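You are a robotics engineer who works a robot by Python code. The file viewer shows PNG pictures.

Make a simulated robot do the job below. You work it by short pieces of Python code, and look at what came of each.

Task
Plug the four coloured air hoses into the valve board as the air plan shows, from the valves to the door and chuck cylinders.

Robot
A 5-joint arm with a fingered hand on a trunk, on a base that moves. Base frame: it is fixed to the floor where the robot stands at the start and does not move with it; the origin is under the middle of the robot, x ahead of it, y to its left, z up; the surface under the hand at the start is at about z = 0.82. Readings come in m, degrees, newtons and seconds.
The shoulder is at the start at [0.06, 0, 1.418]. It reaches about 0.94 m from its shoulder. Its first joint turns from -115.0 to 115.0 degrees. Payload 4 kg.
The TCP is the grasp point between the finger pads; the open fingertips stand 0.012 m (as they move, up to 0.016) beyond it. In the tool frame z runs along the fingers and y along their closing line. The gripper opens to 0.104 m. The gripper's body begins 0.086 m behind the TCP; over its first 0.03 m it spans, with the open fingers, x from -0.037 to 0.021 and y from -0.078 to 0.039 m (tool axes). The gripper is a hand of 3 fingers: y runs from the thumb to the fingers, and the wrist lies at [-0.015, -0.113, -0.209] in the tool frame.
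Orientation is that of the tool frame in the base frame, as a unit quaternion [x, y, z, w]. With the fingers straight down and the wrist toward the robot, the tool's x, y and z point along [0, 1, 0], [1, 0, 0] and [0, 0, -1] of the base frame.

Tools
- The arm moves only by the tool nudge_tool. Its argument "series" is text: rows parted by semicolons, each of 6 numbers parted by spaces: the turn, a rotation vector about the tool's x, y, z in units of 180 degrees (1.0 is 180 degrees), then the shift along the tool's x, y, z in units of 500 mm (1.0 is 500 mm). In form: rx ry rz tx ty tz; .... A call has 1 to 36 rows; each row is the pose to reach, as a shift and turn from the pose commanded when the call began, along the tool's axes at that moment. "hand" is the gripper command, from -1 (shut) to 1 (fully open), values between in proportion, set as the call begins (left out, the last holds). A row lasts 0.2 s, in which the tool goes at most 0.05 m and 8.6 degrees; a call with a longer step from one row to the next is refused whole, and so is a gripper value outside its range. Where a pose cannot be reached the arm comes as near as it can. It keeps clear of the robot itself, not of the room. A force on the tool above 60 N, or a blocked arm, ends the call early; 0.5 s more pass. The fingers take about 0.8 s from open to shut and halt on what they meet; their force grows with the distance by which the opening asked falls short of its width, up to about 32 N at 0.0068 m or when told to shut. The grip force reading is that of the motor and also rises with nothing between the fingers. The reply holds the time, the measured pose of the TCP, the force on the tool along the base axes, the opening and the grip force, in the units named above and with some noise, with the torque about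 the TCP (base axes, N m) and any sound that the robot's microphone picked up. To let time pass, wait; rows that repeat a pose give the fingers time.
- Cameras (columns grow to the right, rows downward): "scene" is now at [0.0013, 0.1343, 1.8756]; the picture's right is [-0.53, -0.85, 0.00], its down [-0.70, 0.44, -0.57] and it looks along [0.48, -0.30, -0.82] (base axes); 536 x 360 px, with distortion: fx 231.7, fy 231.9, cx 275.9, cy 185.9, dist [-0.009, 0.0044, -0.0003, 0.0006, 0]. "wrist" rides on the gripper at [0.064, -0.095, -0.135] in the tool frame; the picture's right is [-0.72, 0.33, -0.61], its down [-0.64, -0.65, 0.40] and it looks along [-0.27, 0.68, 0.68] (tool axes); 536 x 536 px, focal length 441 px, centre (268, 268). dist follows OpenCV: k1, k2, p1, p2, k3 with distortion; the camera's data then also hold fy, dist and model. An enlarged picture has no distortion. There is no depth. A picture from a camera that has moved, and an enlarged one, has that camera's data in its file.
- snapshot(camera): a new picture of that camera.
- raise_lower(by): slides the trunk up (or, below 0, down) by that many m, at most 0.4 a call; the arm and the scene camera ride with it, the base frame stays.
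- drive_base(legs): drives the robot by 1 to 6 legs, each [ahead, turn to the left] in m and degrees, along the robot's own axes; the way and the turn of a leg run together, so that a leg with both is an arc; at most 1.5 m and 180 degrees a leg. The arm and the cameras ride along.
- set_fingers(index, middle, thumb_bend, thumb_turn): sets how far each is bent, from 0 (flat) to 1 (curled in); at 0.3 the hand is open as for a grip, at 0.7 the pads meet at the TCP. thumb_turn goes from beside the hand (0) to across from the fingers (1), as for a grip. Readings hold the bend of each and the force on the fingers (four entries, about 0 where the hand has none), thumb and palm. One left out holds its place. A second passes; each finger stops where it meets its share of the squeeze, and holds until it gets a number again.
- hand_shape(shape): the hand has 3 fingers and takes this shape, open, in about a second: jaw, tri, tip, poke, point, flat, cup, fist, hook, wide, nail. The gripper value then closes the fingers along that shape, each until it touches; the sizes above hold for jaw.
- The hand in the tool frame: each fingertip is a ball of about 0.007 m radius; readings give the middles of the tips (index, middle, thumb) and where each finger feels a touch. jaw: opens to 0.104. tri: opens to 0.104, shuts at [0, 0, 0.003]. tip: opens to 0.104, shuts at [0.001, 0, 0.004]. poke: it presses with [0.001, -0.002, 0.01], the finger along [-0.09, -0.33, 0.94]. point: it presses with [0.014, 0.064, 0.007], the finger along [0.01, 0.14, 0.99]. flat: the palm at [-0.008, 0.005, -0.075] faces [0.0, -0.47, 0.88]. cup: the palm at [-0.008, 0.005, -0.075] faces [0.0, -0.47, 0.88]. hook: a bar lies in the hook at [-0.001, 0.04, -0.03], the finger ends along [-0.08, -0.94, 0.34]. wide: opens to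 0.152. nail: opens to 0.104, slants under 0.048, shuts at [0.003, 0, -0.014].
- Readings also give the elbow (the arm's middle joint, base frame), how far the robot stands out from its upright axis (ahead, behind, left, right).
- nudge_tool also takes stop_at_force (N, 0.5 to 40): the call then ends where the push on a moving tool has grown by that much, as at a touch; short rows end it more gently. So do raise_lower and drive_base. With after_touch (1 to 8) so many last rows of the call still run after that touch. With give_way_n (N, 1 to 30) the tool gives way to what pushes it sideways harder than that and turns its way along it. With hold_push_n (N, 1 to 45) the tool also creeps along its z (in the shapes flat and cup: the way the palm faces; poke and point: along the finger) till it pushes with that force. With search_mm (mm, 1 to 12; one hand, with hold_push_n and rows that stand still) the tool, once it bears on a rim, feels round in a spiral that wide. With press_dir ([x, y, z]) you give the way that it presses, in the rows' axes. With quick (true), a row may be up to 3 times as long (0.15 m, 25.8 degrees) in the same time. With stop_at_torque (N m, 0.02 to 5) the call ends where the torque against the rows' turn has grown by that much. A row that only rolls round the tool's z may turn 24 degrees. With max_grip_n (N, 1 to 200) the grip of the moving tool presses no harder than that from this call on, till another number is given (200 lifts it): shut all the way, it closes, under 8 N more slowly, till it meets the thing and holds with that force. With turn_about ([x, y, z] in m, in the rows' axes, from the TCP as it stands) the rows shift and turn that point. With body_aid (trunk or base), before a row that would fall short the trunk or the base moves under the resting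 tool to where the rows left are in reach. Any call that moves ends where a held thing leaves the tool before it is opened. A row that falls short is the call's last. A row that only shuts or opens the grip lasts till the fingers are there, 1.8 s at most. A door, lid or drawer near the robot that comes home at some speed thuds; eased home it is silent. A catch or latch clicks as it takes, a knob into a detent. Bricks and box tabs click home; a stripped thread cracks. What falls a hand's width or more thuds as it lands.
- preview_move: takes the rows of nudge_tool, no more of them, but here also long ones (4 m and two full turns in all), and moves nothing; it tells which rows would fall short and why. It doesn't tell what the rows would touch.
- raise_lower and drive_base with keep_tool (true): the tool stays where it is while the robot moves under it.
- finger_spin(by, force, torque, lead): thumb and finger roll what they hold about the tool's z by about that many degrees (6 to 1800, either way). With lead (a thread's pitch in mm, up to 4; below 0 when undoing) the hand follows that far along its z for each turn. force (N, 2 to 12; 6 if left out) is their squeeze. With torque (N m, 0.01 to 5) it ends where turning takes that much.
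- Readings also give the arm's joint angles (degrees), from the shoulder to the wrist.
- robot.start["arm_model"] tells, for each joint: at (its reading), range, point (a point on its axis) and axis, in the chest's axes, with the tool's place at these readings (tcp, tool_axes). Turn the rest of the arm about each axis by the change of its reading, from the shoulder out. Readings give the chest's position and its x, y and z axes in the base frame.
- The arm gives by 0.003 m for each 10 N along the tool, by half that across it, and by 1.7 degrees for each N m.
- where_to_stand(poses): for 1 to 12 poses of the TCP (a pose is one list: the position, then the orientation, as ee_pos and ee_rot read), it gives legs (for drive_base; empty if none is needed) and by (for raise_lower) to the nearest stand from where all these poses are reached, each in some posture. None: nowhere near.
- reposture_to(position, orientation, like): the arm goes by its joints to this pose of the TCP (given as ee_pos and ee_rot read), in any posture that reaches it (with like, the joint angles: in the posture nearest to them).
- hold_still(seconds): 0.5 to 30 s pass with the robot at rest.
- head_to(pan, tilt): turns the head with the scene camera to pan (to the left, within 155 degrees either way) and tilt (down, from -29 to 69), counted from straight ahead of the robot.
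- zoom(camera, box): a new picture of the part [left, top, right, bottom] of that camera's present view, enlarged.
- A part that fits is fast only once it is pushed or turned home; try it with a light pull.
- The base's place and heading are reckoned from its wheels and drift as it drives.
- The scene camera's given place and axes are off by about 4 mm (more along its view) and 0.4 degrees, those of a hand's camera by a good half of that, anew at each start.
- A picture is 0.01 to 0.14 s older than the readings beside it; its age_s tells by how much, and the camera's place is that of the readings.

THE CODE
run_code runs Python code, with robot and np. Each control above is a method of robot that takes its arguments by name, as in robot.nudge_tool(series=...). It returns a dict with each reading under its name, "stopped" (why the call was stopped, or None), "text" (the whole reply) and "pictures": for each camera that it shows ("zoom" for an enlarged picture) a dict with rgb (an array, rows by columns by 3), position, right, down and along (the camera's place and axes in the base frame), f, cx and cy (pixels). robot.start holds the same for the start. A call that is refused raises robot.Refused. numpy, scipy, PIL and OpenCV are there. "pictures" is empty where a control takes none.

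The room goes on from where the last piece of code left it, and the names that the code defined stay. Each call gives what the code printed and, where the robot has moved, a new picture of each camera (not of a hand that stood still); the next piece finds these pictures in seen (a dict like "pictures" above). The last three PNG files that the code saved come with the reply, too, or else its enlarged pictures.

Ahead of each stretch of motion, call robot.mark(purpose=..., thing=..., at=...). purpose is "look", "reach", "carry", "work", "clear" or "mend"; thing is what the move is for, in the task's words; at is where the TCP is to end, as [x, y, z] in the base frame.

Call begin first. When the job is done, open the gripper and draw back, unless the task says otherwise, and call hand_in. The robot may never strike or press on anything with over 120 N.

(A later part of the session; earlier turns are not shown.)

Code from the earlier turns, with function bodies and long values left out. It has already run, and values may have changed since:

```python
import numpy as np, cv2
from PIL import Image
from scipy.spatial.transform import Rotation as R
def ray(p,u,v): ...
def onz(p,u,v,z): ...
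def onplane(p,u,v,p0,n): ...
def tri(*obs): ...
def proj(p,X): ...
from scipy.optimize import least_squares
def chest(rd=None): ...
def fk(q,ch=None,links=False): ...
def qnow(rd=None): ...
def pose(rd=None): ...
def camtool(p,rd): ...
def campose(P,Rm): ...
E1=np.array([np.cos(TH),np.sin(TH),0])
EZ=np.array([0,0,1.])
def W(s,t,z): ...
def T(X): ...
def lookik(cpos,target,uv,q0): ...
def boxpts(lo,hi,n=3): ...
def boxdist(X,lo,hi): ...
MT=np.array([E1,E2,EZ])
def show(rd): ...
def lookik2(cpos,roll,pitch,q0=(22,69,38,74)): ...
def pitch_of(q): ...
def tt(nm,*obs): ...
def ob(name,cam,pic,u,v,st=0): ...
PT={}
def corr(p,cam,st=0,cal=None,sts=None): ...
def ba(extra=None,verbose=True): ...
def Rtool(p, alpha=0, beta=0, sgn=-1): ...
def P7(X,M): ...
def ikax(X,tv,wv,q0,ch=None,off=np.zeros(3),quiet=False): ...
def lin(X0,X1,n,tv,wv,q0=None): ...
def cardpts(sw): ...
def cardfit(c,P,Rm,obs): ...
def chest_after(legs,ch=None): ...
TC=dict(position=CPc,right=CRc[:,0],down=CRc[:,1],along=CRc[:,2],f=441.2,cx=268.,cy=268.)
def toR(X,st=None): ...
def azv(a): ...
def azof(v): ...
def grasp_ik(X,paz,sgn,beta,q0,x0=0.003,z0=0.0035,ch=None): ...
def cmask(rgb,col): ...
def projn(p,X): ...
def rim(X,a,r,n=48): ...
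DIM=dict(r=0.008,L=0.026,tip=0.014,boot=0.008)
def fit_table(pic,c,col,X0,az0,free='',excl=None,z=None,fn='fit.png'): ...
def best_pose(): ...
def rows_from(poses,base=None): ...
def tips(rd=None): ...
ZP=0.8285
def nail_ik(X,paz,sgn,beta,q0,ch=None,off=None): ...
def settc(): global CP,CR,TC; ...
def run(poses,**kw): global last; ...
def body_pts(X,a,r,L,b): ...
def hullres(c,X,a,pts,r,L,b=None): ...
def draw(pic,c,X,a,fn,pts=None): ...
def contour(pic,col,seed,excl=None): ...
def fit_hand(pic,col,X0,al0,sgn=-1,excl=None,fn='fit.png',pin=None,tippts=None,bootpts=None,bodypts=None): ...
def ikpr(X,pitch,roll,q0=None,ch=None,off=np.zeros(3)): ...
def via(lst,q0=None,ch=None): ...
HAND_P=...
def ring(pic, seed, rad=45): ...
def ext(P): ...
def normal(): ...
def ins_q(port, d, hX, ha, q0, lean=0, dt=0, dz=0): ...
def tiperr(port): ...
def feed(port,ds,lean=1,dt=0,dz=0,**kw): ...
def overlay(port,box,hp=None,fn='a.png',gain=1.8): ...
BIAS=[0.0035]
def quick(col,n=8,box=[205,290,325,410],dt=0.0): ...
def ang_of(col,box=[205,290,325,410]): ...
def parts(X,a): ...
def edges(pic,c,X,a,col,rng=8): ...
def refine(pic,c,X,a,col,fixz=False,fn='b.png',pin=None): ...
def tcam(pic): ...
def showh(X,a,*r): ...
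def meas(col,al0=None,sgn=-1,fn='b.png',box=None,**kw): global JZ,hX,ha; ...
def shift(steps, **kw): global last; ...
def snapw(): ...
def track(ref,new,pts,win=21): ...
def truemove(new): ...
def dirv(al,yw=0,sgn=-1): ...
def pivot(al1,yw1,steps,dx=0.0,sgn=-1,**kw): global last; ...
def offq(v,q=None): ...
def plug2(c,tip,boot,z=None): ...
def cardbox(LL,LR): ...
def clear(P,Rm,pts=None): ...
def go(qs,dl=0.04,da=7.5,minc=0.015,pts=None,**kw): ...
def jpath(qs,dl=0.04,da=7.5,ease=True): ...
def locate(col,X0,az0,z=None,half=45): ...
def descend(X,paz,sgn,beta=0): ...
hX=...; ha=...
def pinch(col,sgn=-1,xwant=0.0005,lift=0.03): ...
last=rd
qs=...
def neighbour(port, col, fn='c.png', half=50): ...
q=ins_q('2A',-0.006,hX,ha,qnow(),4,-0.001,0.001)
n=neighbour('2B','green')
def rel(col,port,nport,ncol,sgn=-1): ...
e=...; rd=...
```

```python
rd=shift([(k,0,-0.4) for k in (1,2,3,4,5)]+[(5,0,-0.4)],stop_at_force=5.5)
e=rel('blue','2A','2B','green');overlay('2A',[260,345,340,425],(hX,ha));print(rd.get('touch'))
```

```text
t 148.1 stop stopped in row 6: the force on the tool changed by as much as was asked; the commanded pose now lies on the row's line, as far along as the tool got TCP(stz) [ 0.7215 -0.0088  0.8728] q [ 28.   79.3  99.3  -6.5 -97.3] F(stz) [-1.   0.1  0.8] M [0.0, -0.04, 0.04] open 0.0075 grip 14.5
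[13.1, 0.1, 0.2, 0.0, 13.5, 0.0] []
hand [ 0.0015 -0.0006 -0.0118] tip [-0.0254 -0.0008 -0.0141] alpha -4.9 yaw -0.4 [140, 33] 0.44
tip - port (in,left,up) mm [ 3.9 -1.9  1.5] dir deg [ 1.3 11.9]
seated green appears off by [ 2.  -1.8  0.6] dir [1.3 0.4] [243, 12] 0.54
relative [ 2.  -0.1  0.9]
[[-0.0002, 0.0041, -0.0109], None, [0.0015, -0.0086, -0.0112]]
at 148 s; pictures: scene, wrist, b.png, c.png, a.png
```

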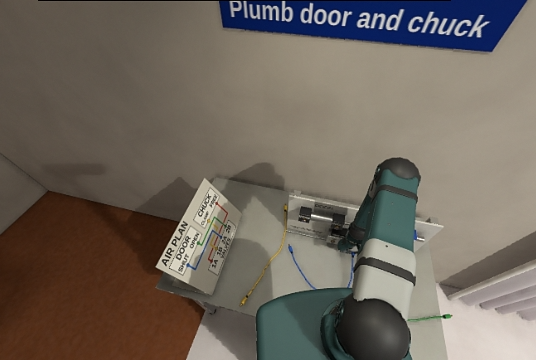

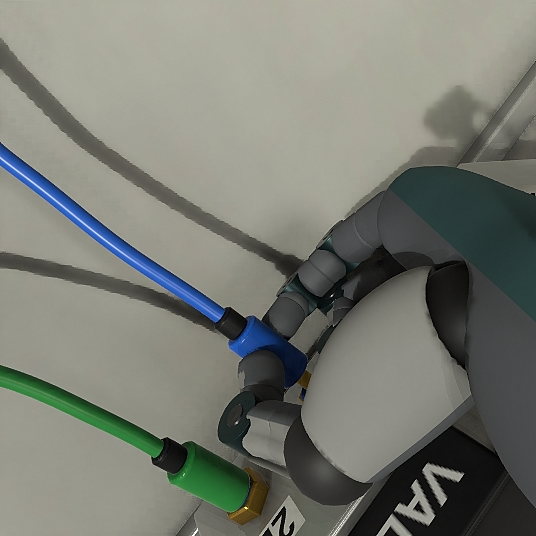

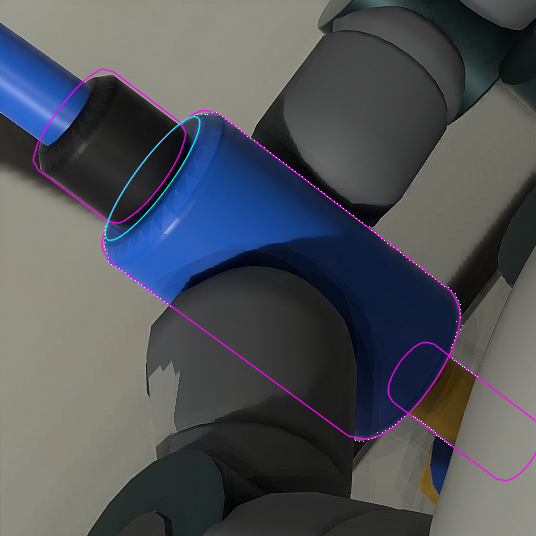

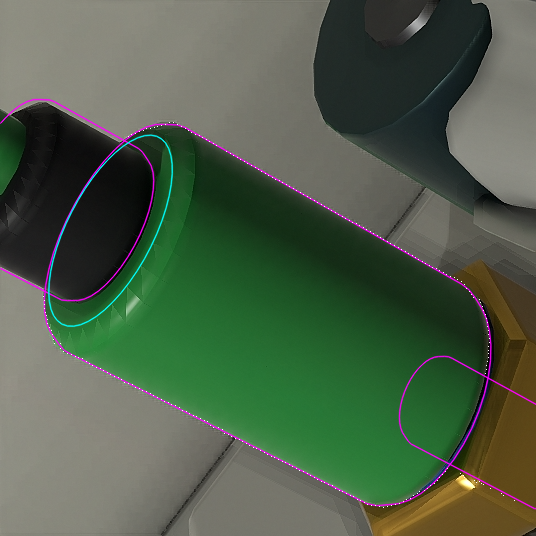

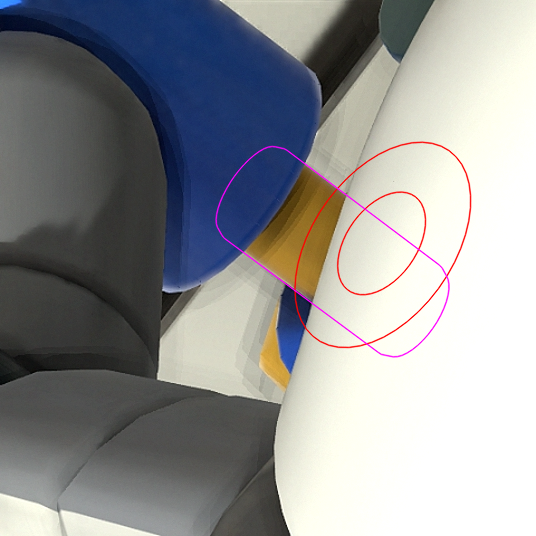

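```python
def push(dx,dal,n,dz=0,dt=0,sgn=-1,hold=0,**kw):
    # push the pinch dx mm along the port's axis while the hand leans back by dal degrees about it
    global last
    P,Rm=best_pose();NB=normal();pin=np.array([0.003,-0.002,-0.0135]);X=P+Rm@pin;Lf=np.cross(EZ,NB)
    a0=Rm.T@NB;al0,yw0=np.degrees(np.arctan2(a0[2],abs(a0[0]))),np.degrees(np.arcsin(a0[1]));print('hand lean',round(al0,1),round(yw0,1))
    q0=ikax(X,a0,NB,qnow(),off=pin);q=q0;ps=[]
    for k in np.linspace(0,1,n+1)[1:]:
        k2=min(1,2*k)
        q=ikax(X+(NB*dx*k+EZ*dz*k2+Lf*dt*k2)/1000,dirv(al0+dal*k,yw0,sgn),NB,q,off=pin);ps.append(fk(q))
    rd=robot.nudge_tool(series=rows_from(ps+ps[-1:]*hold,fk(q0)),**kw);last=rd;show(rd)
    print(rd['finger forces'],rd.get('touch'),[l for l in rd['text'].split('\n') if 'mean' in l or 'heard' in l]);return rd
rd=push(12,8,10,dz=2,dt=-1,stop_at_force=15,hand=-1,max_grip_n=22)
e=rel('blue','2A','2B','green');overlay('2A',[260,345,340,425],(hX,ha))
```

```text
hand lean 5.3 6.0
t 150.9 stop stopped in row 10: the force on the tool changed by as much as was asked; the commanded pose now lies on the row's line, as far along as the tool got TCP(stz) [ 0.7272 -0.0092  0.8732] q [  28.    79.5  102.4  -15.2 -102.2] F(stz) [-3.2  1.  -0.8] M [0.0, -0.01, 0.03] open 0.0072 grip 22.1
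[20.7, 0.1, 0.1, 0.0, 22.4, 0.1] [[0.001, 0.0059, -0.0097], None, [0.003, -0.008, -0.0107]] []
hand [ 0.004  -0.001  -0.0131] tip [-0.0227  0.0011 -0.01  ] alpha 6.6 yaw 4.4 [139, 46] 0.67
tip - port (in,left,up) mm [ 4.6 -0.9 -0.1] dir deg [2.8 5.1]
seated green appears off by [ 0.8 -0.8  1.3] dir [ 0.9 -0.4] [235, 15] 0.44
relative [ 3.7 -0.1 -1.5]
at 151 s; pictures: scene, wrist, b.png, c.png, a.png
```

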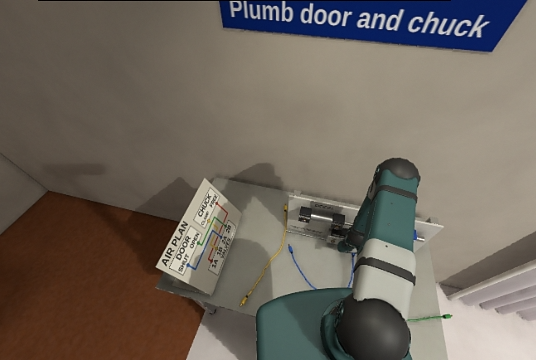

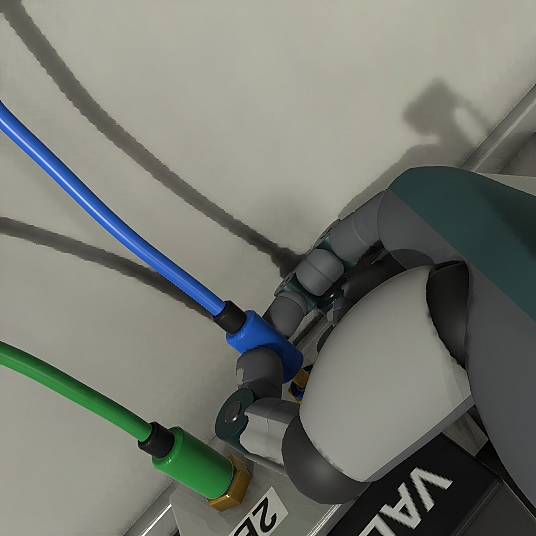

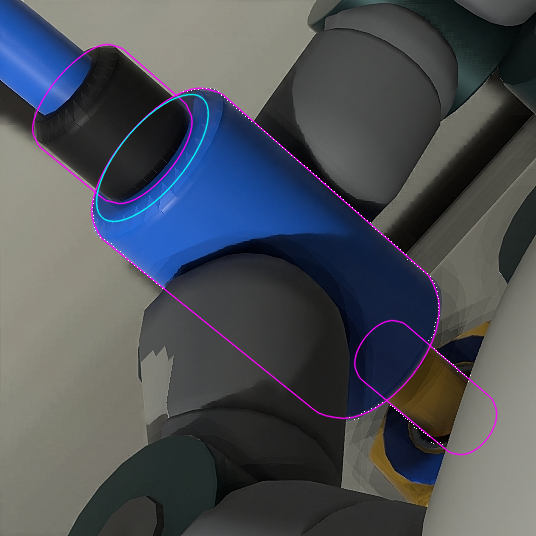

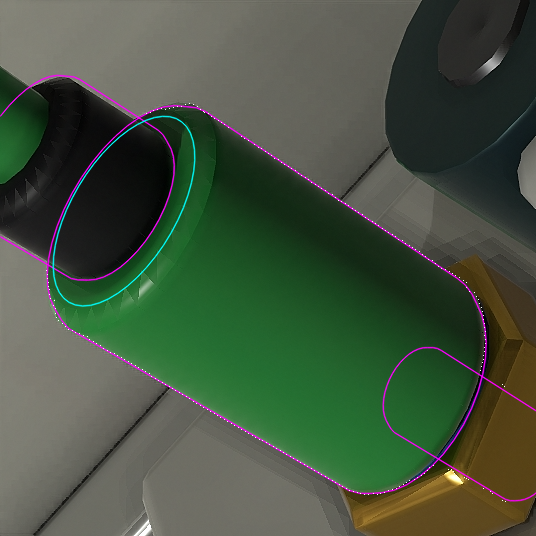

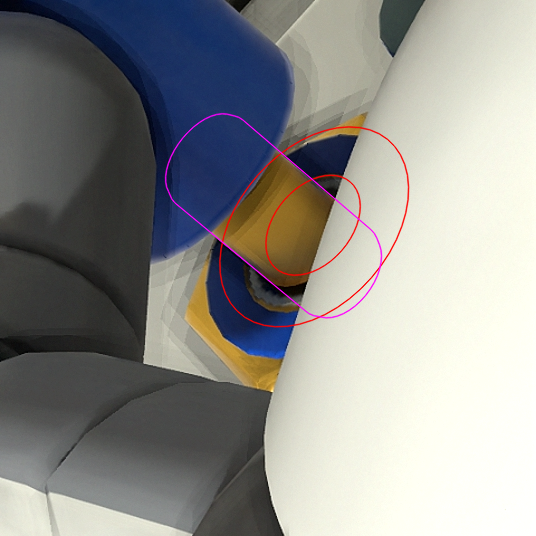

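```python
rd=push(-0.5,4,4,dz=3.3,dt=0.8,hold=2)
e=rel('blue','2A','2B','green');overlay('2A',[260,345,340,425],(hX,ha),fn='d.png')
rd=push(9,4,8,stop_at_force=12)
e=rel('blue','2A','2B','green');overlay('2A',[260,345,340,425],(hX,ha))
Image.fromarray(JZ['rgb']).save('b.png');Image.open('d.png').save('d2.png')
```

```text
hand lean 12.4 5.5
t 152.1 stop None TCP(stz) [ 0.7258 -0.0088  0.8766] q [  27.9   79.3  104.7  -20.4 -104. ] F(stz) [-2.6 -1.8 -4.9] M [-0.01, 0.06, -0.02] open 0.0067 grip 22.3
[22.3, 0.0, 0.1, 0.0, 21.2, 0.0] [[0.0008, 0.0064, -0.0086], None, [0.0018, -0.0082, -0.0113]] ['mean force: [-2.44, -1.31, -5.53]']
hand [ 0.0031 -0.0011 -0.0135] tip [-0.0228  0.0027 -0.0071] alpha 13.6 yaw 8.3 [132, 26] 0.48
tip - port (in,left,up) mm [ 5.5 -1.5  0.5] dir deg [3.1 0.1]
seated green appears off by [ 0.7 -1.4  0.6] dir [ 0.9 -0.8] [231, 19] 0.38
relative [ 4.8 -0.1 -0.1]
hand lean 15.8 5.9
t 154.1 stop None TCP(stz) [ 0.7307 -0.0069  0.8767] q [  27.5   79.9  105.5  -25.  -106.4] F(stz) [-10.8  -2.1  -4.5] M [-0.02, -0.03, 0.07] open 0.0067 grip 22.0
[22.0, 0.7, 0.1, 0.0, 21.3, 0.1] [[0.0013, 0.0056, -0.0085], [-0.0194, 0.0279, -0.0332], [0.0018, -0.0083, -0.0111]] []
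hand [ 0.0045 -0.0014 -0.0135] tip [-0.0205  0.0017 -0.0039] alpha 20.8 yaw 6.7 [128, 31] 0.57
tip - port (in,left,up) mm [8.8 0.1 1.6] dir deg [ 0.1 -1.3]
seated green appears off by [0.9 0.2 2.5] dir [ 1.2 -0.6] [230, 5] 0.32
relative [ 7.9 -0.1 -0.9]
at 154 s; pictures: scene, wrist, a.png, b.png, d2.png
```

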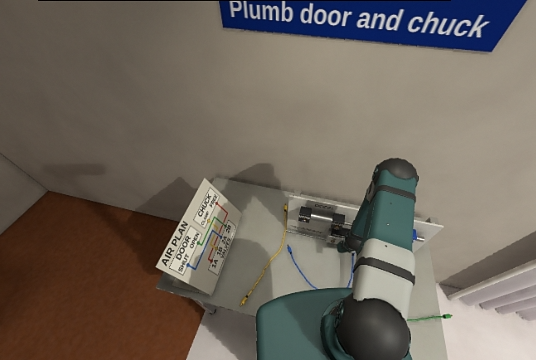

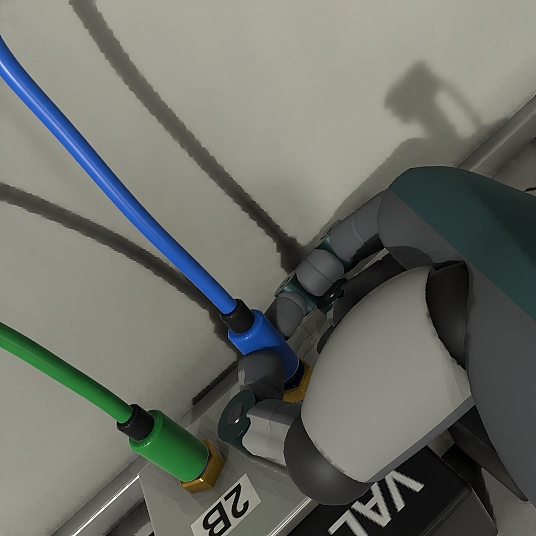

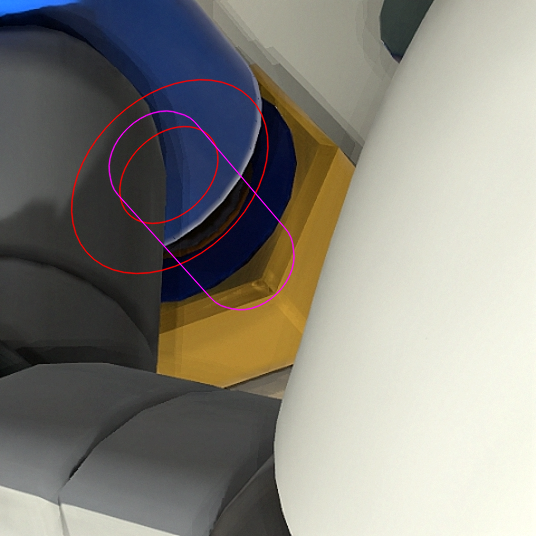

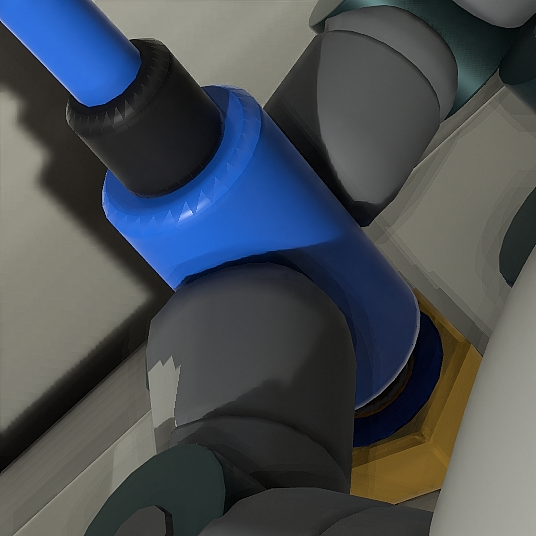

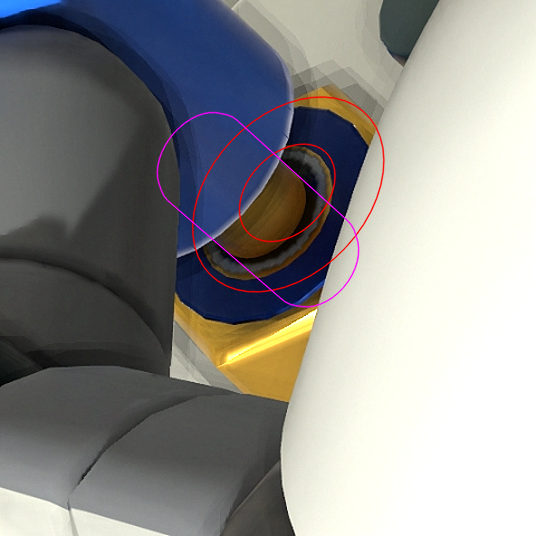

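```python
def regrip_to(want,al,relax=np.zeros(3),sgn=-1,hand=None,n=3):
    global last
    P,Rm=best_pose();NB=normal();X=P+Rm@hX
    q0=ikax(X,Rm.T@NB,NB,qnow(),off=hX);q1=ikax(X+relax,dirv(al,0,sgn),NB,q0,off=np.array(want))
    ps=[fk(q0+(q1-q0)*k) for k in list(np.linspace(0,1,n+1)[1:])+[1]]
    kw={} if hand is None else dict(hand=hand)
    rd=robot.nudge_tool(series=rows_from(ps,fk(q0)),**kw);last=rd;show(rd);print(rd['finger forces'],rd['fingertips']);return rd
rd=shift([(-2,-0.4,-0.5),(-4.5,-0.7,-1.2)])
meas('blue')
rd=run([best_pose()],hand=-0.56)
meas('blue')
rd=regrip_to([-0.0015,-0.002,-0.0165],24)
meas('blue',24);tiperr('2A')
```

```text
t 154.9 stop None TCP(stz) [ 0.7304 -0.0075  0.8765] q [  27.7   80.   105.7  -25.6 -106.7] F(stz) [-2.6  2.1 -0.8] M [-0.02, 0.03, -0.05] open 0.0064 grip 21.7
[21.5, 0.1, 0.0, 0.1, 21.0, 0.0] []
hand [ 0.0041 -0.0014 -0.0135] tip [-0.021   0.0021 -0.0042] alpha 20.0 yaw 7.4 [128, 34] 0.65
t 156.2 stop None TCP(stz) [ 0.7313 -0.0078  0.8773] q [  27.5   80.   105.8  -25.7 -106.8] F(stz) [-5.6 -5.9  2.4] M [0.12, -0.06, 0.26] open 0.0242 grip 0.0
hand [ 0.0033 -0.0012 -0.0128] tip [-0.0218  0.0022 -0.0035] alpha 20.2 yaw 7.3 [144, 32] 0.39
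t 157.4 stop None TCP(stz) [ 0.7301 -0.011   0.873 ] q [  28.    80.7  105.5  -25.4 -114.2] F(stz) [-0.   0.2 -0.2] M [-0.02, 0.02, -0.01] open 0.0225 grip 0.1
[0.1, 0.0, 0.0, 0.1, 0.1, 0.1] [[0.0025, 0.0191, -0.0144], [-0.0094, -0.004, -0.0463], [0.0022, -0.0193, -0.0155]]
hand [ 0.0003 -0.0019 -0.018 ] tip [-0.0247 -0.0018 -0.0077] alpha 22.4 yaw 0.2 [159, 5] 0.43
tip - port (in,left,up) mm [ 8.9 -2.1  2.1] dir deg [0.9 1. ]
at 157 s; pictures: scene, wrist, b.png
```

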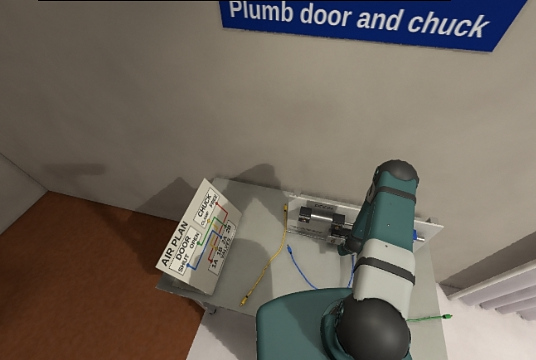

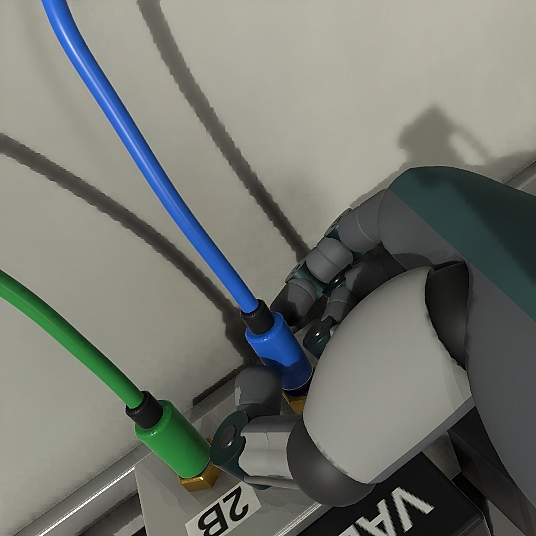

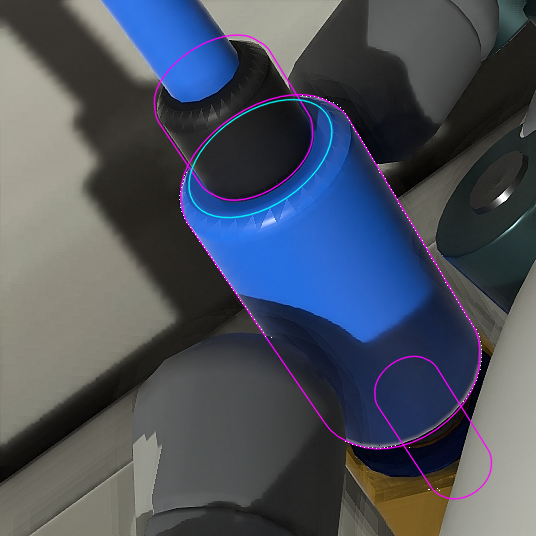

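```python
rd=shift([(-1.5,0,0.8)]*3,hand=-1,max_grip_n=26);print(rd.get('touch'))
meas('blue')
rd=push(15,2,12,dt=-1.5,stop_at_force=19)
e=rel('blue','2A','2B','green');overlay('2A',[250,340,330,420],(hX,ha))
```

```text
t 158.5 stop None TCP(stz) [ 0.7296 -0.0113  0.8731] q [  28.1   80.6  105.8  -25.6 -114.2] F(stz) [ 0.4 -0.2  0.2] M [0.01, -0.03, 0.03] open 0.0107 grip 22.9
[12.7, 0.0, 0.0, 0.0, 12.6, 0.0] ['mean force: [0.13, 0.27, 0.08]']
[[0.0032, 0.0046, -0.0153], None, [0.0027, -0.0089, -0.0169]]
hand [-0.0004 -0.0021 -0.0187] tip [-0.0248 -0.001  -0.0072] alpha 25.2 yaw 2.2 [129, 8] 0.41
hand lean 23.8 0.3
t 161.2 stop None TCP(stz) [ 0.7356 -0.0109  0.8736] q [  27.9   81.2  104.9  -26.4 -115.7] F(stz) [-16.6  -2.6  -0.1] M [0.02, -0.15, 0.21] open 0.0081 grip 25.6
[25.5, 0.1, 0.0, 0.0, 27.4, 0.0] [[0.0035, 0.0059, -0.0155], None, [0.0039, -0.0084, -0.0168]] ['heard: snap']
hand [ 0.0012 -0.0012 -0.0192] tip [-0.0231 -0.0018 -0.0075] alpha 25.9 yaw -1.4 [135, 7] 0.48
tip - port (in,left,up) mm [12.4 -0.7  1.3] dir deg [-1.   0.8]
seated green appears off by [ 0.4 -0.   1.2] dir [1.4 0.4] [240, 24] 0.42
relative [12.  -0.6  0.1]
at 161 s; pictures: scene, wrist, b.png, c.png, a.png
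```

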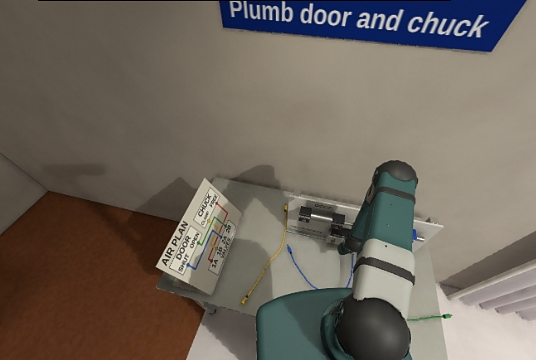

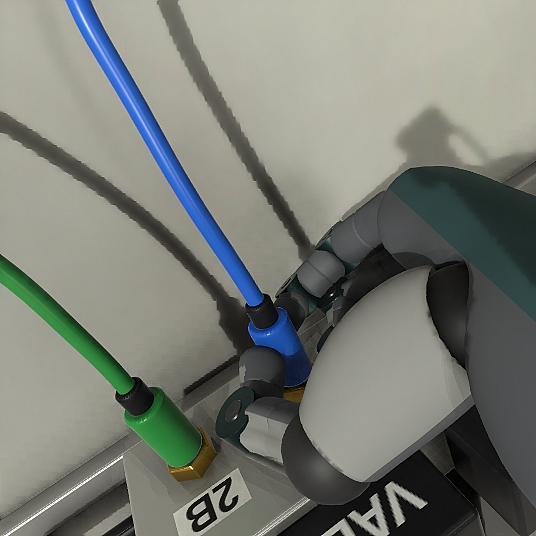

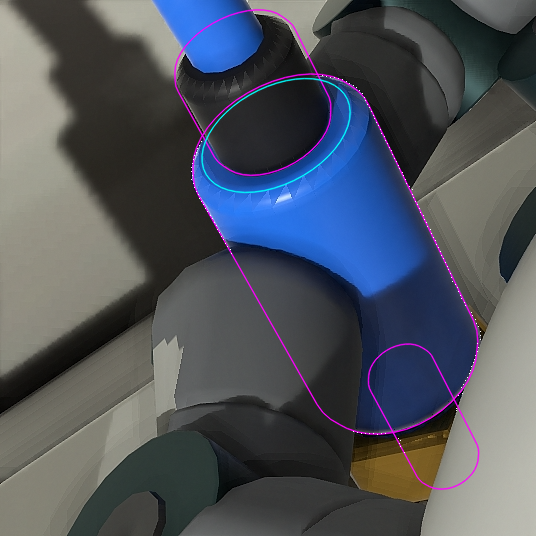

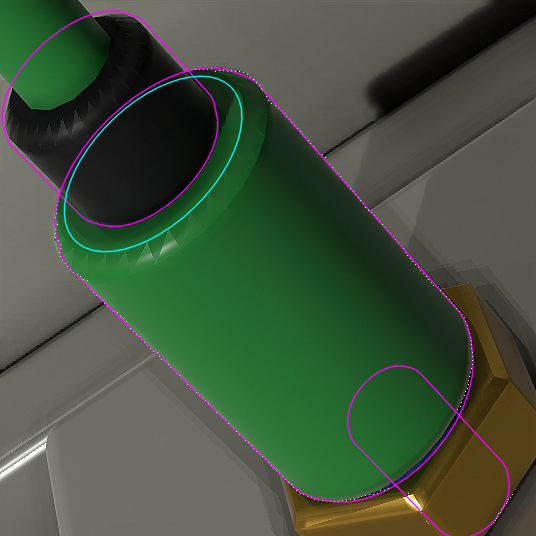

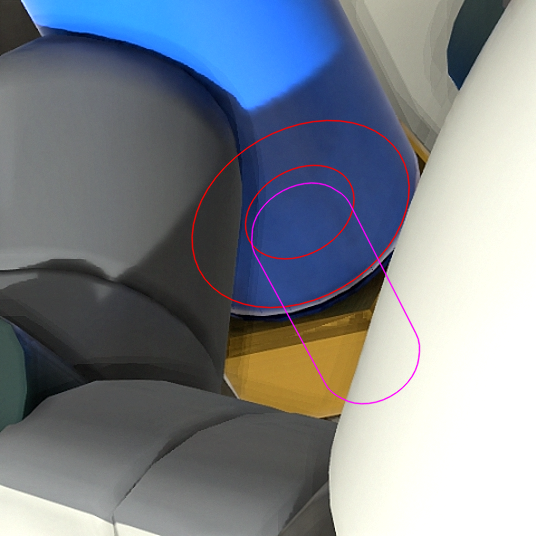

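```python
def pulltest(mm):
    rd=shift([(-mm*k,0,0) for k in (0.3,0.6,0.85,1,1,1)]);return rd
def release(sgn=-1,hand=-0.5,back=0.03,up=0.036):
    global last
    q0=qnow();zt=fk(q0)[1][:,2]
    ps=[fk(offq(v)) for v in [0*E1,-0.001*E1,-0.003*zt-0.003*E1,-0.012*zt-0.008*E1,-up*0.67*zt-back*0.6*E1,-up*zt-back*E1+0.008*EZ]]
    rd=robot.nudge_tool(series=rows_from(ps,fk(q0)),hand=hand);last=rd;show(rd);return rd
rd=pulltest(11);e=rel('blue','2A','2B','green')
if e[0]>11 and (MT@np.array(rd['ft_force']))[0]>2.5:
    robot.mark(purpose="clear",thing="blue hose plug in 2A",at=W(0.68,0.02,0.915).tolist())
    release()
    N1=robot.zoom(camera='scene',box=[205,260,295,320])['pictures']['zoom']
    N2=robot.zoom(camera='scene',box=[215,180,365,320])['pictures']['zoom']
    for n_,p_ in (('a',N1),('b',N2)):Image.fromarray(p_['rgb']).save(n_+'.png')
```

```text
t 162.4 stop None TCP(stz) [ 0.7336 -0.0112  0.8739] q [  28.2   81.1  105.7  -27.4 -116. ] F(stz) [1.4 0.1 0.8] M [0.0, 0.03, -0.03] open 0.0075 grip 26.1
[22.6, 0.0, 0.0, 0.0, 23.6, 0.0] ['mean force: [0.57, -1.04, 1.05]']
hand [-0.001  -0.0009 -0.0184] tip [-0.0254 -0.0006 -0.0068] alpha 25.4 yaw 0.5 [127, 5] 0.44
tip - port (in,left,up) mm [11.6 -1.3  1.9] dir deg [ 0.7 -0.1]
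seated green appears off by [-0.3 -0.8  1.7] dir [1.5 0.4] [229, 18] 0.46
relative [11.9 -0.5  0.2]
at 162 s; pictures: scene, wrist, b.png, c.png
```

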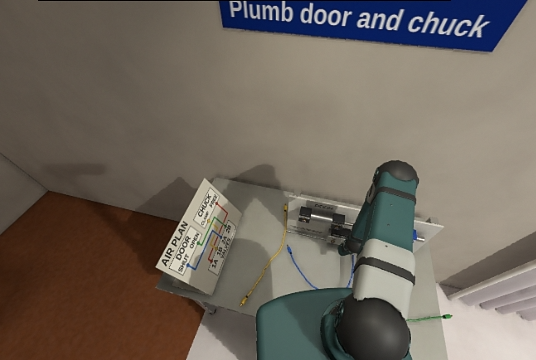

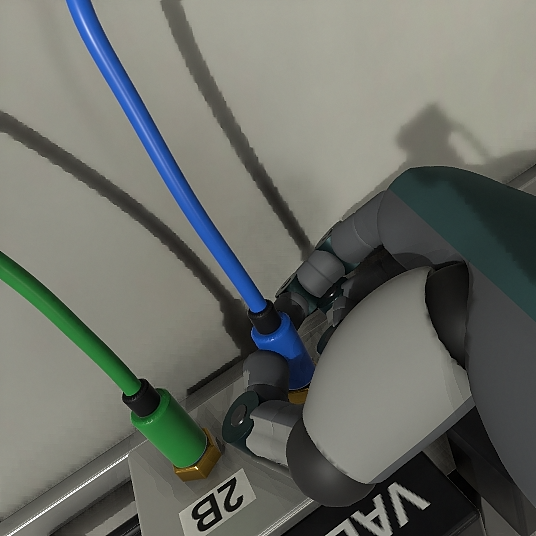

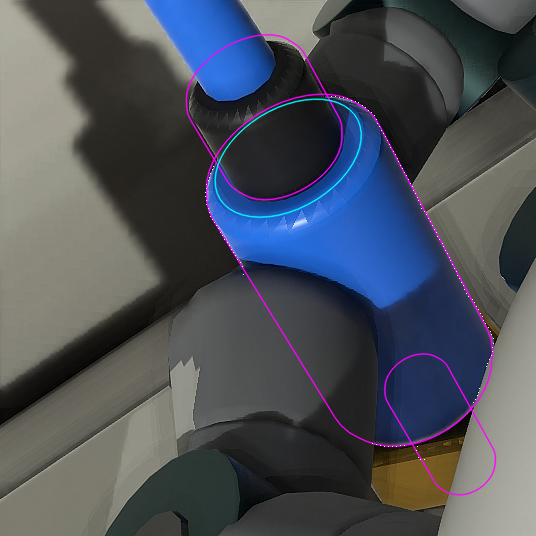

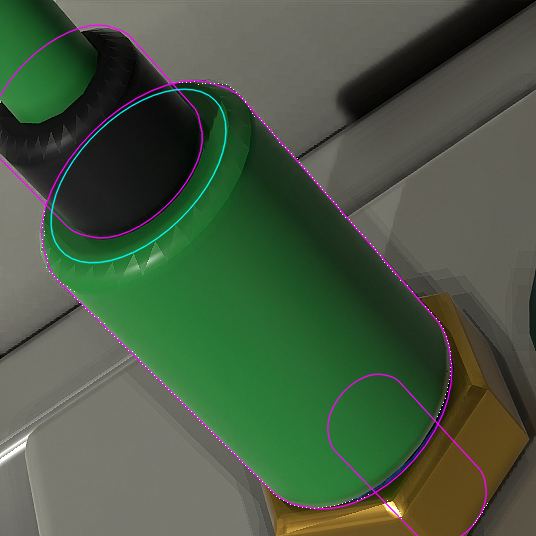

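```python
rd=shift([(-2,0,0),(-3.5,0,0),(-3.5,0,0),(-3.5,0,0)]);e=rel('blue','2A','2B','green')
if e[0]>11 and (MT@np.array(rd['ft_force']))[0]>2.5:
    robot.mark(purpose="clear",thing="blue hose plug in 2A",at=W(0.68,0.02,0.915).tolist())
    release()
    N1=robot.zoom(camera='scene',box=[205,260,295,320])['pictures']['zoom']
    N2=robot.zoom(camera='scene',box=[215,180,365,320])['pictures']['zoom']
    for n_,p_ in (('a',N1),('b',N2)):Image.fromarray(p_['rgb']).save(n_+'.png')
```

```text
t 163.3 stop None TCP(stz) [ 0.7332 -0.0127  0.8738] q [  28.3   81.   105.9  -27.7 -116. ] F(stz) [6.7 0.9 1. ] M [0.03, 0.03, -0.11] open 0.0073 grip 25.7
[21.5, 0.0, 0.1, 0.1, 22.6, 0.0] ['mean force: [5.95, -0.42, 1.31]']
hand [-0.0018 -0.0007 -0.0182] tip [-0.0263  0.0001 -0.0068] alpha 24.9 yaw 1.6 [121, 2] 0.48
tip - port (in,left,up) mm [11.4 -0.4  2.2] dir deg [ 1.8 -0.4]
seated green appears off by [-0.4 -0.1  1.8] dir [1.5 0.7] [232, 26] 0.44
relative [11.7 -0.3  0.4]
t 166.4 stop None TCP(stz) [0.6832 0.0097 0.9066] q [  26.    76.3  118.5  -35.3 -113.7] F(stz) [-0.5  1.4 -0.3] M [-0.02, -0.01, -0.01] open 0.0269 grip 0.0
at 166 s; pictures: scene, wrist, c.png, a.png, b.png
```

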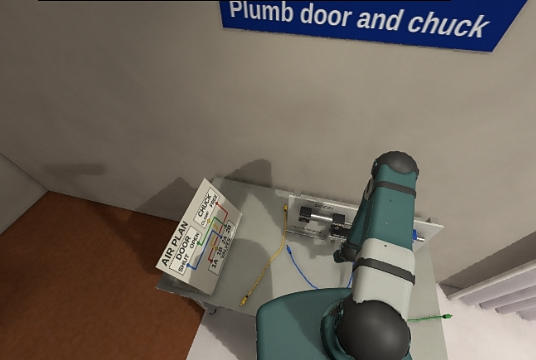

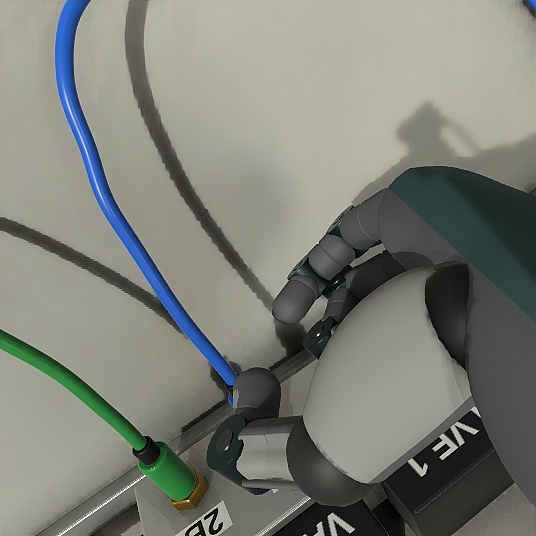

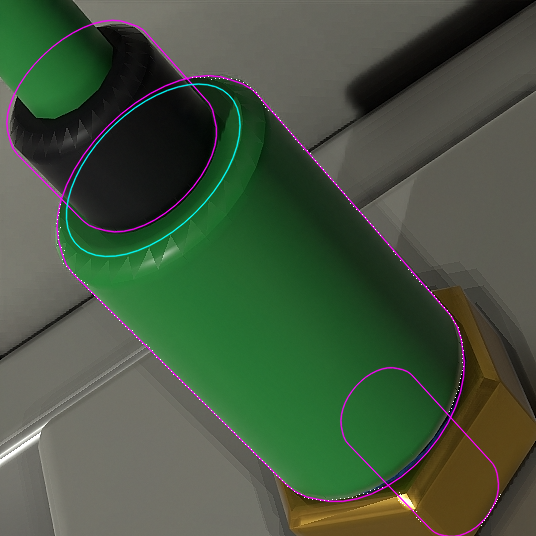

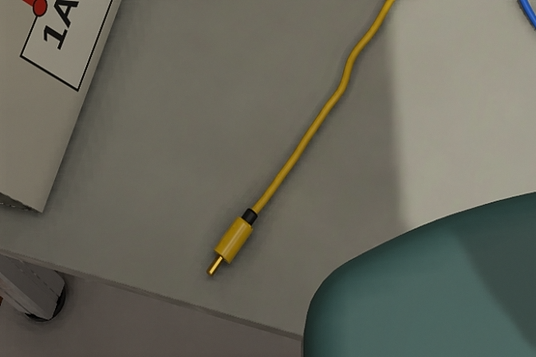

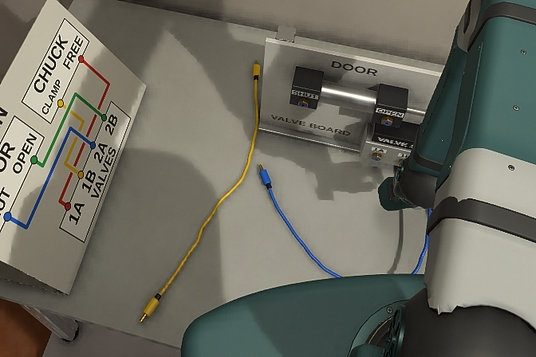

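```python
cN1=corr(N1,'s');cN2=corr(N2,'s')
Xy,py=plug2(cN1,(210,274),(252,212));plug2(cN2,(259.5,165),(269,187));plug2(cN2,(256,61),(256.5,79))
qy,al=nail_ik(Xy,py,-1,0,[-50,80,80,60,150]);print(qy,al,clear(*fk(qy),HAND_P),pitch_of(qy))
```

```text
[0.4142 0.4209 0.8285] 161.4 len 0.0481
[0.6814 0.2879 0.8285] 35.2 len 0.0467
[0.9096 0.3571 0.8285] 14.4 len 0.0459
IK miss 0.018023641764767666 [-54.1003  96.5054  69.5121  51.3219 171.    ]
[-54.1003  96.5054  69.5121  51.3219 171.    ] 5.3599951131945005 {'board': 0.296, 'cyl': 0.297, 'valve': 0.386, 'table': 0.0, 'card': 0.061} 127.33843759040005
at 166 s; pictures: none, as the robot has not moved
```

```python
for pa in [168,170,172,174]: print(pa,nail_ik(Xy,pa,-1,0,qy))
PY=172
qy,al=nail_ik(Xy,PY,-1,0,qy);qyp,_=nail_ik(Xy+0.032*EZ,PY,-1,0,qy)
qs=via([(0.63,0.07,0.965,78,-65),(0.58,0.23,0.97,95,35),(0.48,0.375,0.925,116,132)])+[qyp];print(np.round(qs))
robot.mark(purpose="reach",thing="yellow hose plug",at=fk(qy)[0].tolist())
rd=go(qs,dl=0.04,da=8.2,hand=-0.48)
if rd: Xy2,py2=locate('yellow',Xy,py)
```

```text
IK miss 0.0040398410306873 [-55.7652  96.5063  69.5077  51.3245 171.    ]
168 (array([-55.7652,  96.5063,  69.5077,  51.3245, 171.    ]), np.float64(5.417224014784159))
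IK miss 0.0017831078679312682 [-56.2691  96.5027  69.5209  51.3146 171.    ]
170 (array([-56.2691,  96.5027,  69.5209,  51.3146, 171.    ]), np.float64(5.426445038584466))
IK miss 0.00043637550037347624 [-56.7737  96.4973  69.5409  51.2997 171.    ]
172 (array([-56.7737,  96.4973,  69.5409,  51.2997, 171.    ]), np.float64(5.431943801936679))
174 (array([-57.2628,  96.4907,  69.5656,  51.286 , 170.9404]), np.float64(5.470155130880512))
IK miss 0.00043637550037347624 [-56.7737  96.4973  69.5409  51.2997 171.    ]
IK miss 0.0004360553344640488 [-56.7731  90.6854  76.3651  50.2873 171.    ]
[[  26.   76.  118.  -35. -114.]
 [  20.   65.  127.  -24.  -65.]
 [  -3.   64.  121.   -1.   35.]
 [ -40.   74.  102.   29.  132.]
 [ -57.   91.   76.   50.  171.]]
28 rows; clearance [0.063, 0.065, 0.064, 0.061, 0.061, 0.058, 0.056, 0.054, 0.053, 0.053, 0.054, 0.057, 0.061, 0.068, 0.069, 0.073, 0.08, 0.091, 0.105, 0.112, 0.107, 0.101, 0.094, 0.088, 0.076, 0.059, 0.039, 0.031]
t 172.5 stop None TCP(stz) [0.4127 0.422  0.8444] q [-57.   90.8  76.   50.4 171.4] F(stz) [-0.6  0.1  0.2] M [0.04, 0.0, 0.02] open 0.0277 grip 0.1
yellow [0.4131 0.4188 0.8285] az 160.3 r,L 0.0075 0.028 inl 0.94
at 172 s; pictures: scene, wrist, c.png
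```

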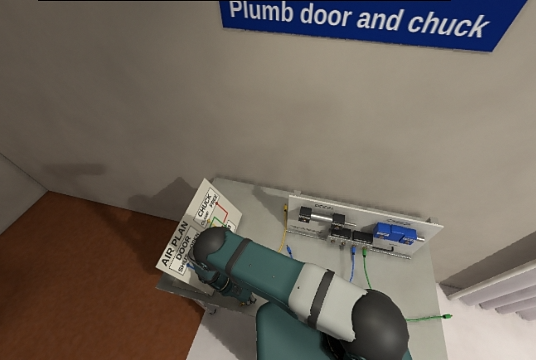

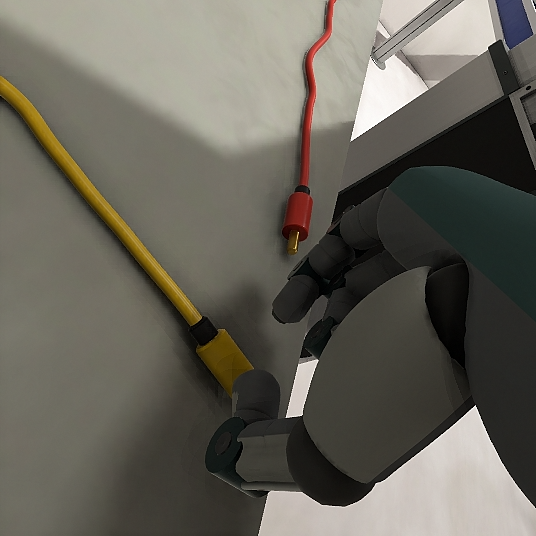

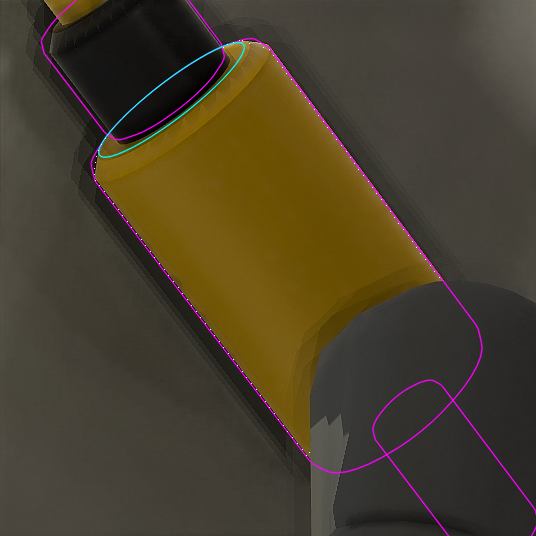

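```python
al=descend(Xy2-0.002*azv(py2),174.5,-1)
def meas2(col,a0=None,X0=None,fn='b.png',box=None):
    # edge fit only, from the last known pose
    global hX,ha,JZ
    JZ=robot.zoom(camera='wrist',box=box or [205,290,325,410])['pictures']['zoom']
    X=hX if X0 is None else X0;d=X-TC['position'];X=X+d/np.linalg.norm(d)*BIAS[0];a=ha if a0 is None else a0
    for i in range(2): X,a,n,e=refine(JZ,tcam(JZ),X,a,col,fn=fn)
    d=X-TC['position'];hX,ha=X-d/np.linalg.norm(d)*BIAS[0],a;showh(hX,ha,n,round(e,2))
P,Rm=best_pose();hX,ha=Rm.T@(Xy2-P),Rm.T@azv(py2);print(hX,ha)
meas('yellow')
```

```text
alpha 6.2096686343509315
t 173.5 stop None TCP(stz) [0.4099 0.4167 0.8224] q [-56.9  95.1  71.6  51.1 169.6] F(stz) [ 0.2 -0.4 -0.2] M [0.03, 0.03, 0.04] open 0.0277 grip 0.0
t 174.8 stop stopped in row 3: the force on the tool changed by as much as was asked; the commanded pose now lies on the row's line, as far along as the tool got TCP(stz) [0.4096 0.4166 0.8142] q [-57.   96.2  70.6  50.3 169.9] F(stz) [-0.1  0.6  0. ] M [-0.01, -0.01, 0.03] open 0.0265 grip 0.0
[[0.4131 0.3963 0.8266]
 [0.4072 0.4206 0.8616]
 [0.4164 0.4372 0.8289]] [1.0, 0.1, 0.0, 0.0, 0.1, 0.0] [[0.0062, 0.0158, -0.0075], None, None]
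[ 0.     -0.0027 -0.0147] [-0.9634 -0.2477  0.1028]
hand [ 0.001  -0.0032 -0.0162] tip [-0.0251 -0.0096 -0.0129] alpha 6.9 yaw -13.5 [162, 37] 0.08
at 175 s; pictures: scene, wrist, b.png
```

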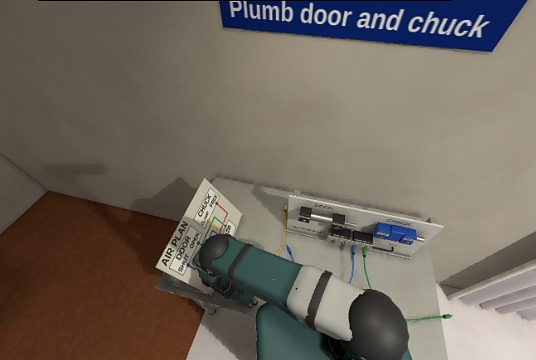

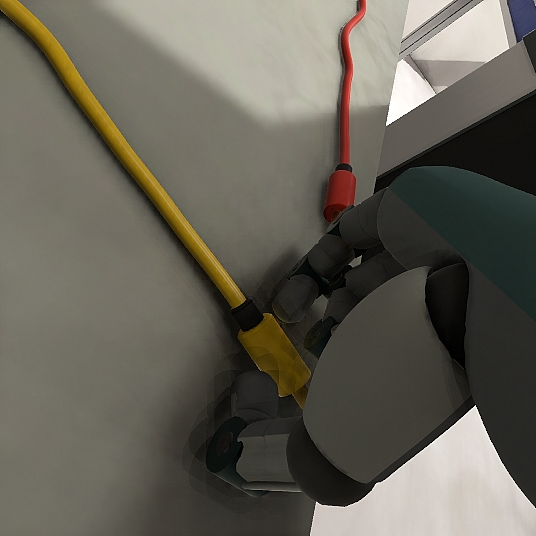

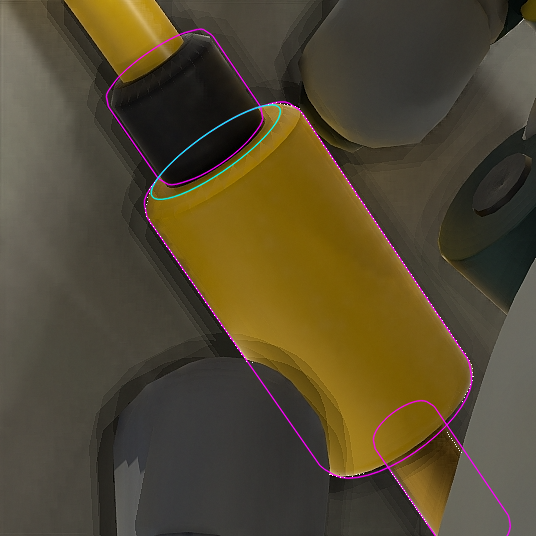

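```python
def pinch(col,sgn=-1,xwant=0.0005,beta=-2.5):
    P,Rm=best_pose();p=Rm@ha;p[2]=0;p/=np.linalg.norm(p)
    d=-p*(hX[0]-xwant)*(-sgn)+Rm[:,1]*(hX[1]+0.0016)
    off=np.array([0.002,-0.0014,-0.015]);X=P+Rm@off;q0=ikax(X,[0,1,0],Rm[:,1],qnow(),off=off)
    q1=ikax(X+d,[0,1,0],R.from_rotvec(Rm[:,0]*np.radians(beta)).apply(Rm[:,1]),q0,off=off)
    global last
    rd=robot.nudge_tool(series=rows_from([fk(q1)]*2,fk(q0)),hold_push_n=3,press_dir=(Rm.T@-EZ).tolist());last=rd;show(rd);print(rd['finger forces'])
    P,Rm=best_pose()
    rd=run([(P,Rm)]*3,hand=-1,max_grip_n=6,hold_push_n=3,press_dir=(Rm.T@-EZ).tolist());print(rd['finger forces'],rd['fingertips'],rd.get('touch'))
    P,Rm=best_pose()
    rd=run([(P+k*EZ,Rm) for k in [0.005,0.012,0.02]]);print(rd['finger forces'],rd.get('touch'))
    return rd
rd=pinch('yellow');meas('yellow')
```

```text
t 175.6 stop None TCP(stz) [0.4106 0.4156 0.8138] q [-56.8  97.8  66.9  54.9 169.5] F(stz) [-0.9 -1.3  3. ] M [-0.04, 0.0, -0.02] open 0.027 grip 0.2
[2.4, 0.1, 0.0, 0.1, 0.8, 0.0]
t 176.7 stop None TCP(stz) [0.4123 0.4169 0.8133] q [-56.7  97.9  66.8  54.8 169.5] F(stz) [-0.  -0.5  1.6] M [0.02, -0.01, 0.0] open 0.0143 grip 6.3
[1.7, 0.1, 0.0, 0.1, 2.0, 0.1] [[0.004, 0.0118, -0.0139], [-0.0085, -0.0029, -0.0479], [0.002, -0.0169, -0.0151]] [[0.0052, 0.0057, -0.0115], None, [0.001, -0.0141, -0.011]]
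t 177.8 stop None TCP(stz) [0.4131 0.4169 0.8327] q [-56.5  94.2  71.3  54.  169.3] F(stz) [-0.9  0.9  0.5] M [0.01, 0.0, -0.02] open 0.0098 grip 6.0
[5.8, 0.1, 0.0, 0.0, 5.8, 0.0] [[0.004, 0.0075, -0.0134], None, [0.0023, -0.0092, -0.0137]]
hand [-0.0013 -0.0012 -0.0151] tip [-0.0279 -0.0047 -0.0121] alpha 6.3 yaw -7.3 [133, 13] 0.45
at 178 s; pictures: scene, wrist, b.png
```

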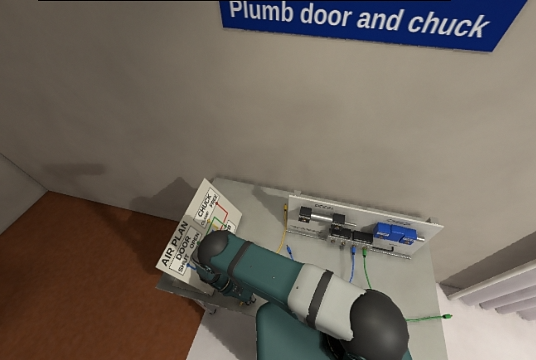

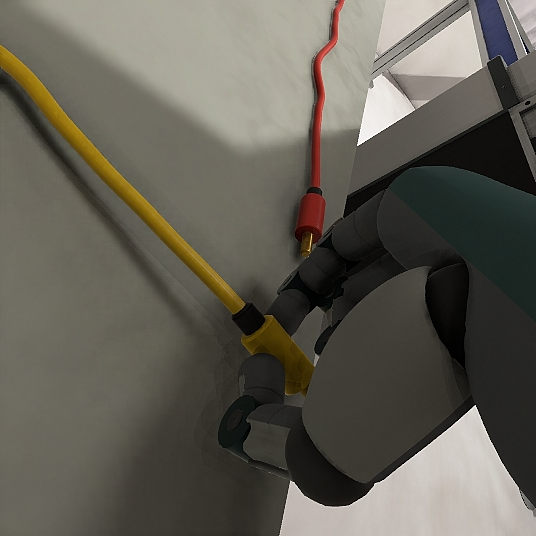

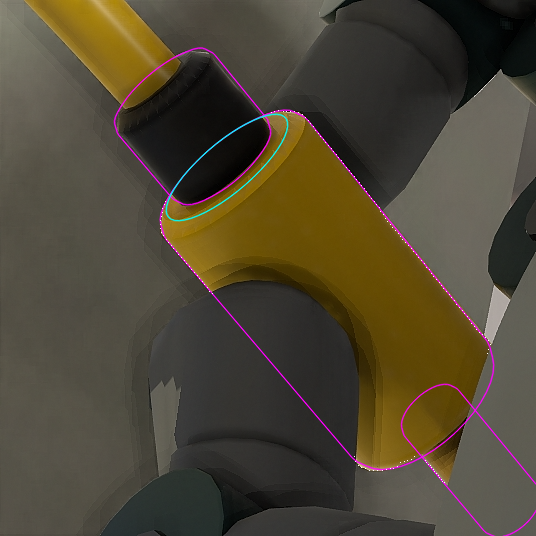

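```python
Xs=W(0.425,0.405,ZP)
qp,al=nail_ik(Xs-0.0005*EZ,-160,-1,0,qnow());qp1,_=nail_ik(Xs+0.02*EZ,-160,-1,0,qp);print(al,clear(*fk(qp),HAND_P))
robot.mark(purpose="carry",thing="yellow hose plug, set straight in the pinch for the valve",at=fk(qp)[0].tolist())
if clear(*fk(qp),HAND_P)['card']>0.025:
    rd=run([fk(q) for q in jpath([qnow(),qp1],dl=0.02,da=7)])
    P=best_pose()[0];Pg_,Rg_=fk(qp)
    rd=run([(P+(Pg_-P)*k,Rg_) for k in np.linspace(0,1,6)[1:]],stop_at_force=3.5);print(tips(),rd['finger forces'],rd.get('touch'))
    P,Rm=best_pose()
    rd=run([(P+k*EZ,Rm) for k in [0.001,0.002,0.006,0.014,0.024]],hand=-1,max_grip_n=15);print(rd['fingertips'],rd.get('touch'),rd['finger forces'])
    meas('yellow',26)
```

```text
39.186837744470445 {'board': 0.289, 'cyl': 0.288, 'valve': 0.36, 'table': 0.0, 'card': 0.024}
at 178 s; pictures: none, as the robot has not moved
```

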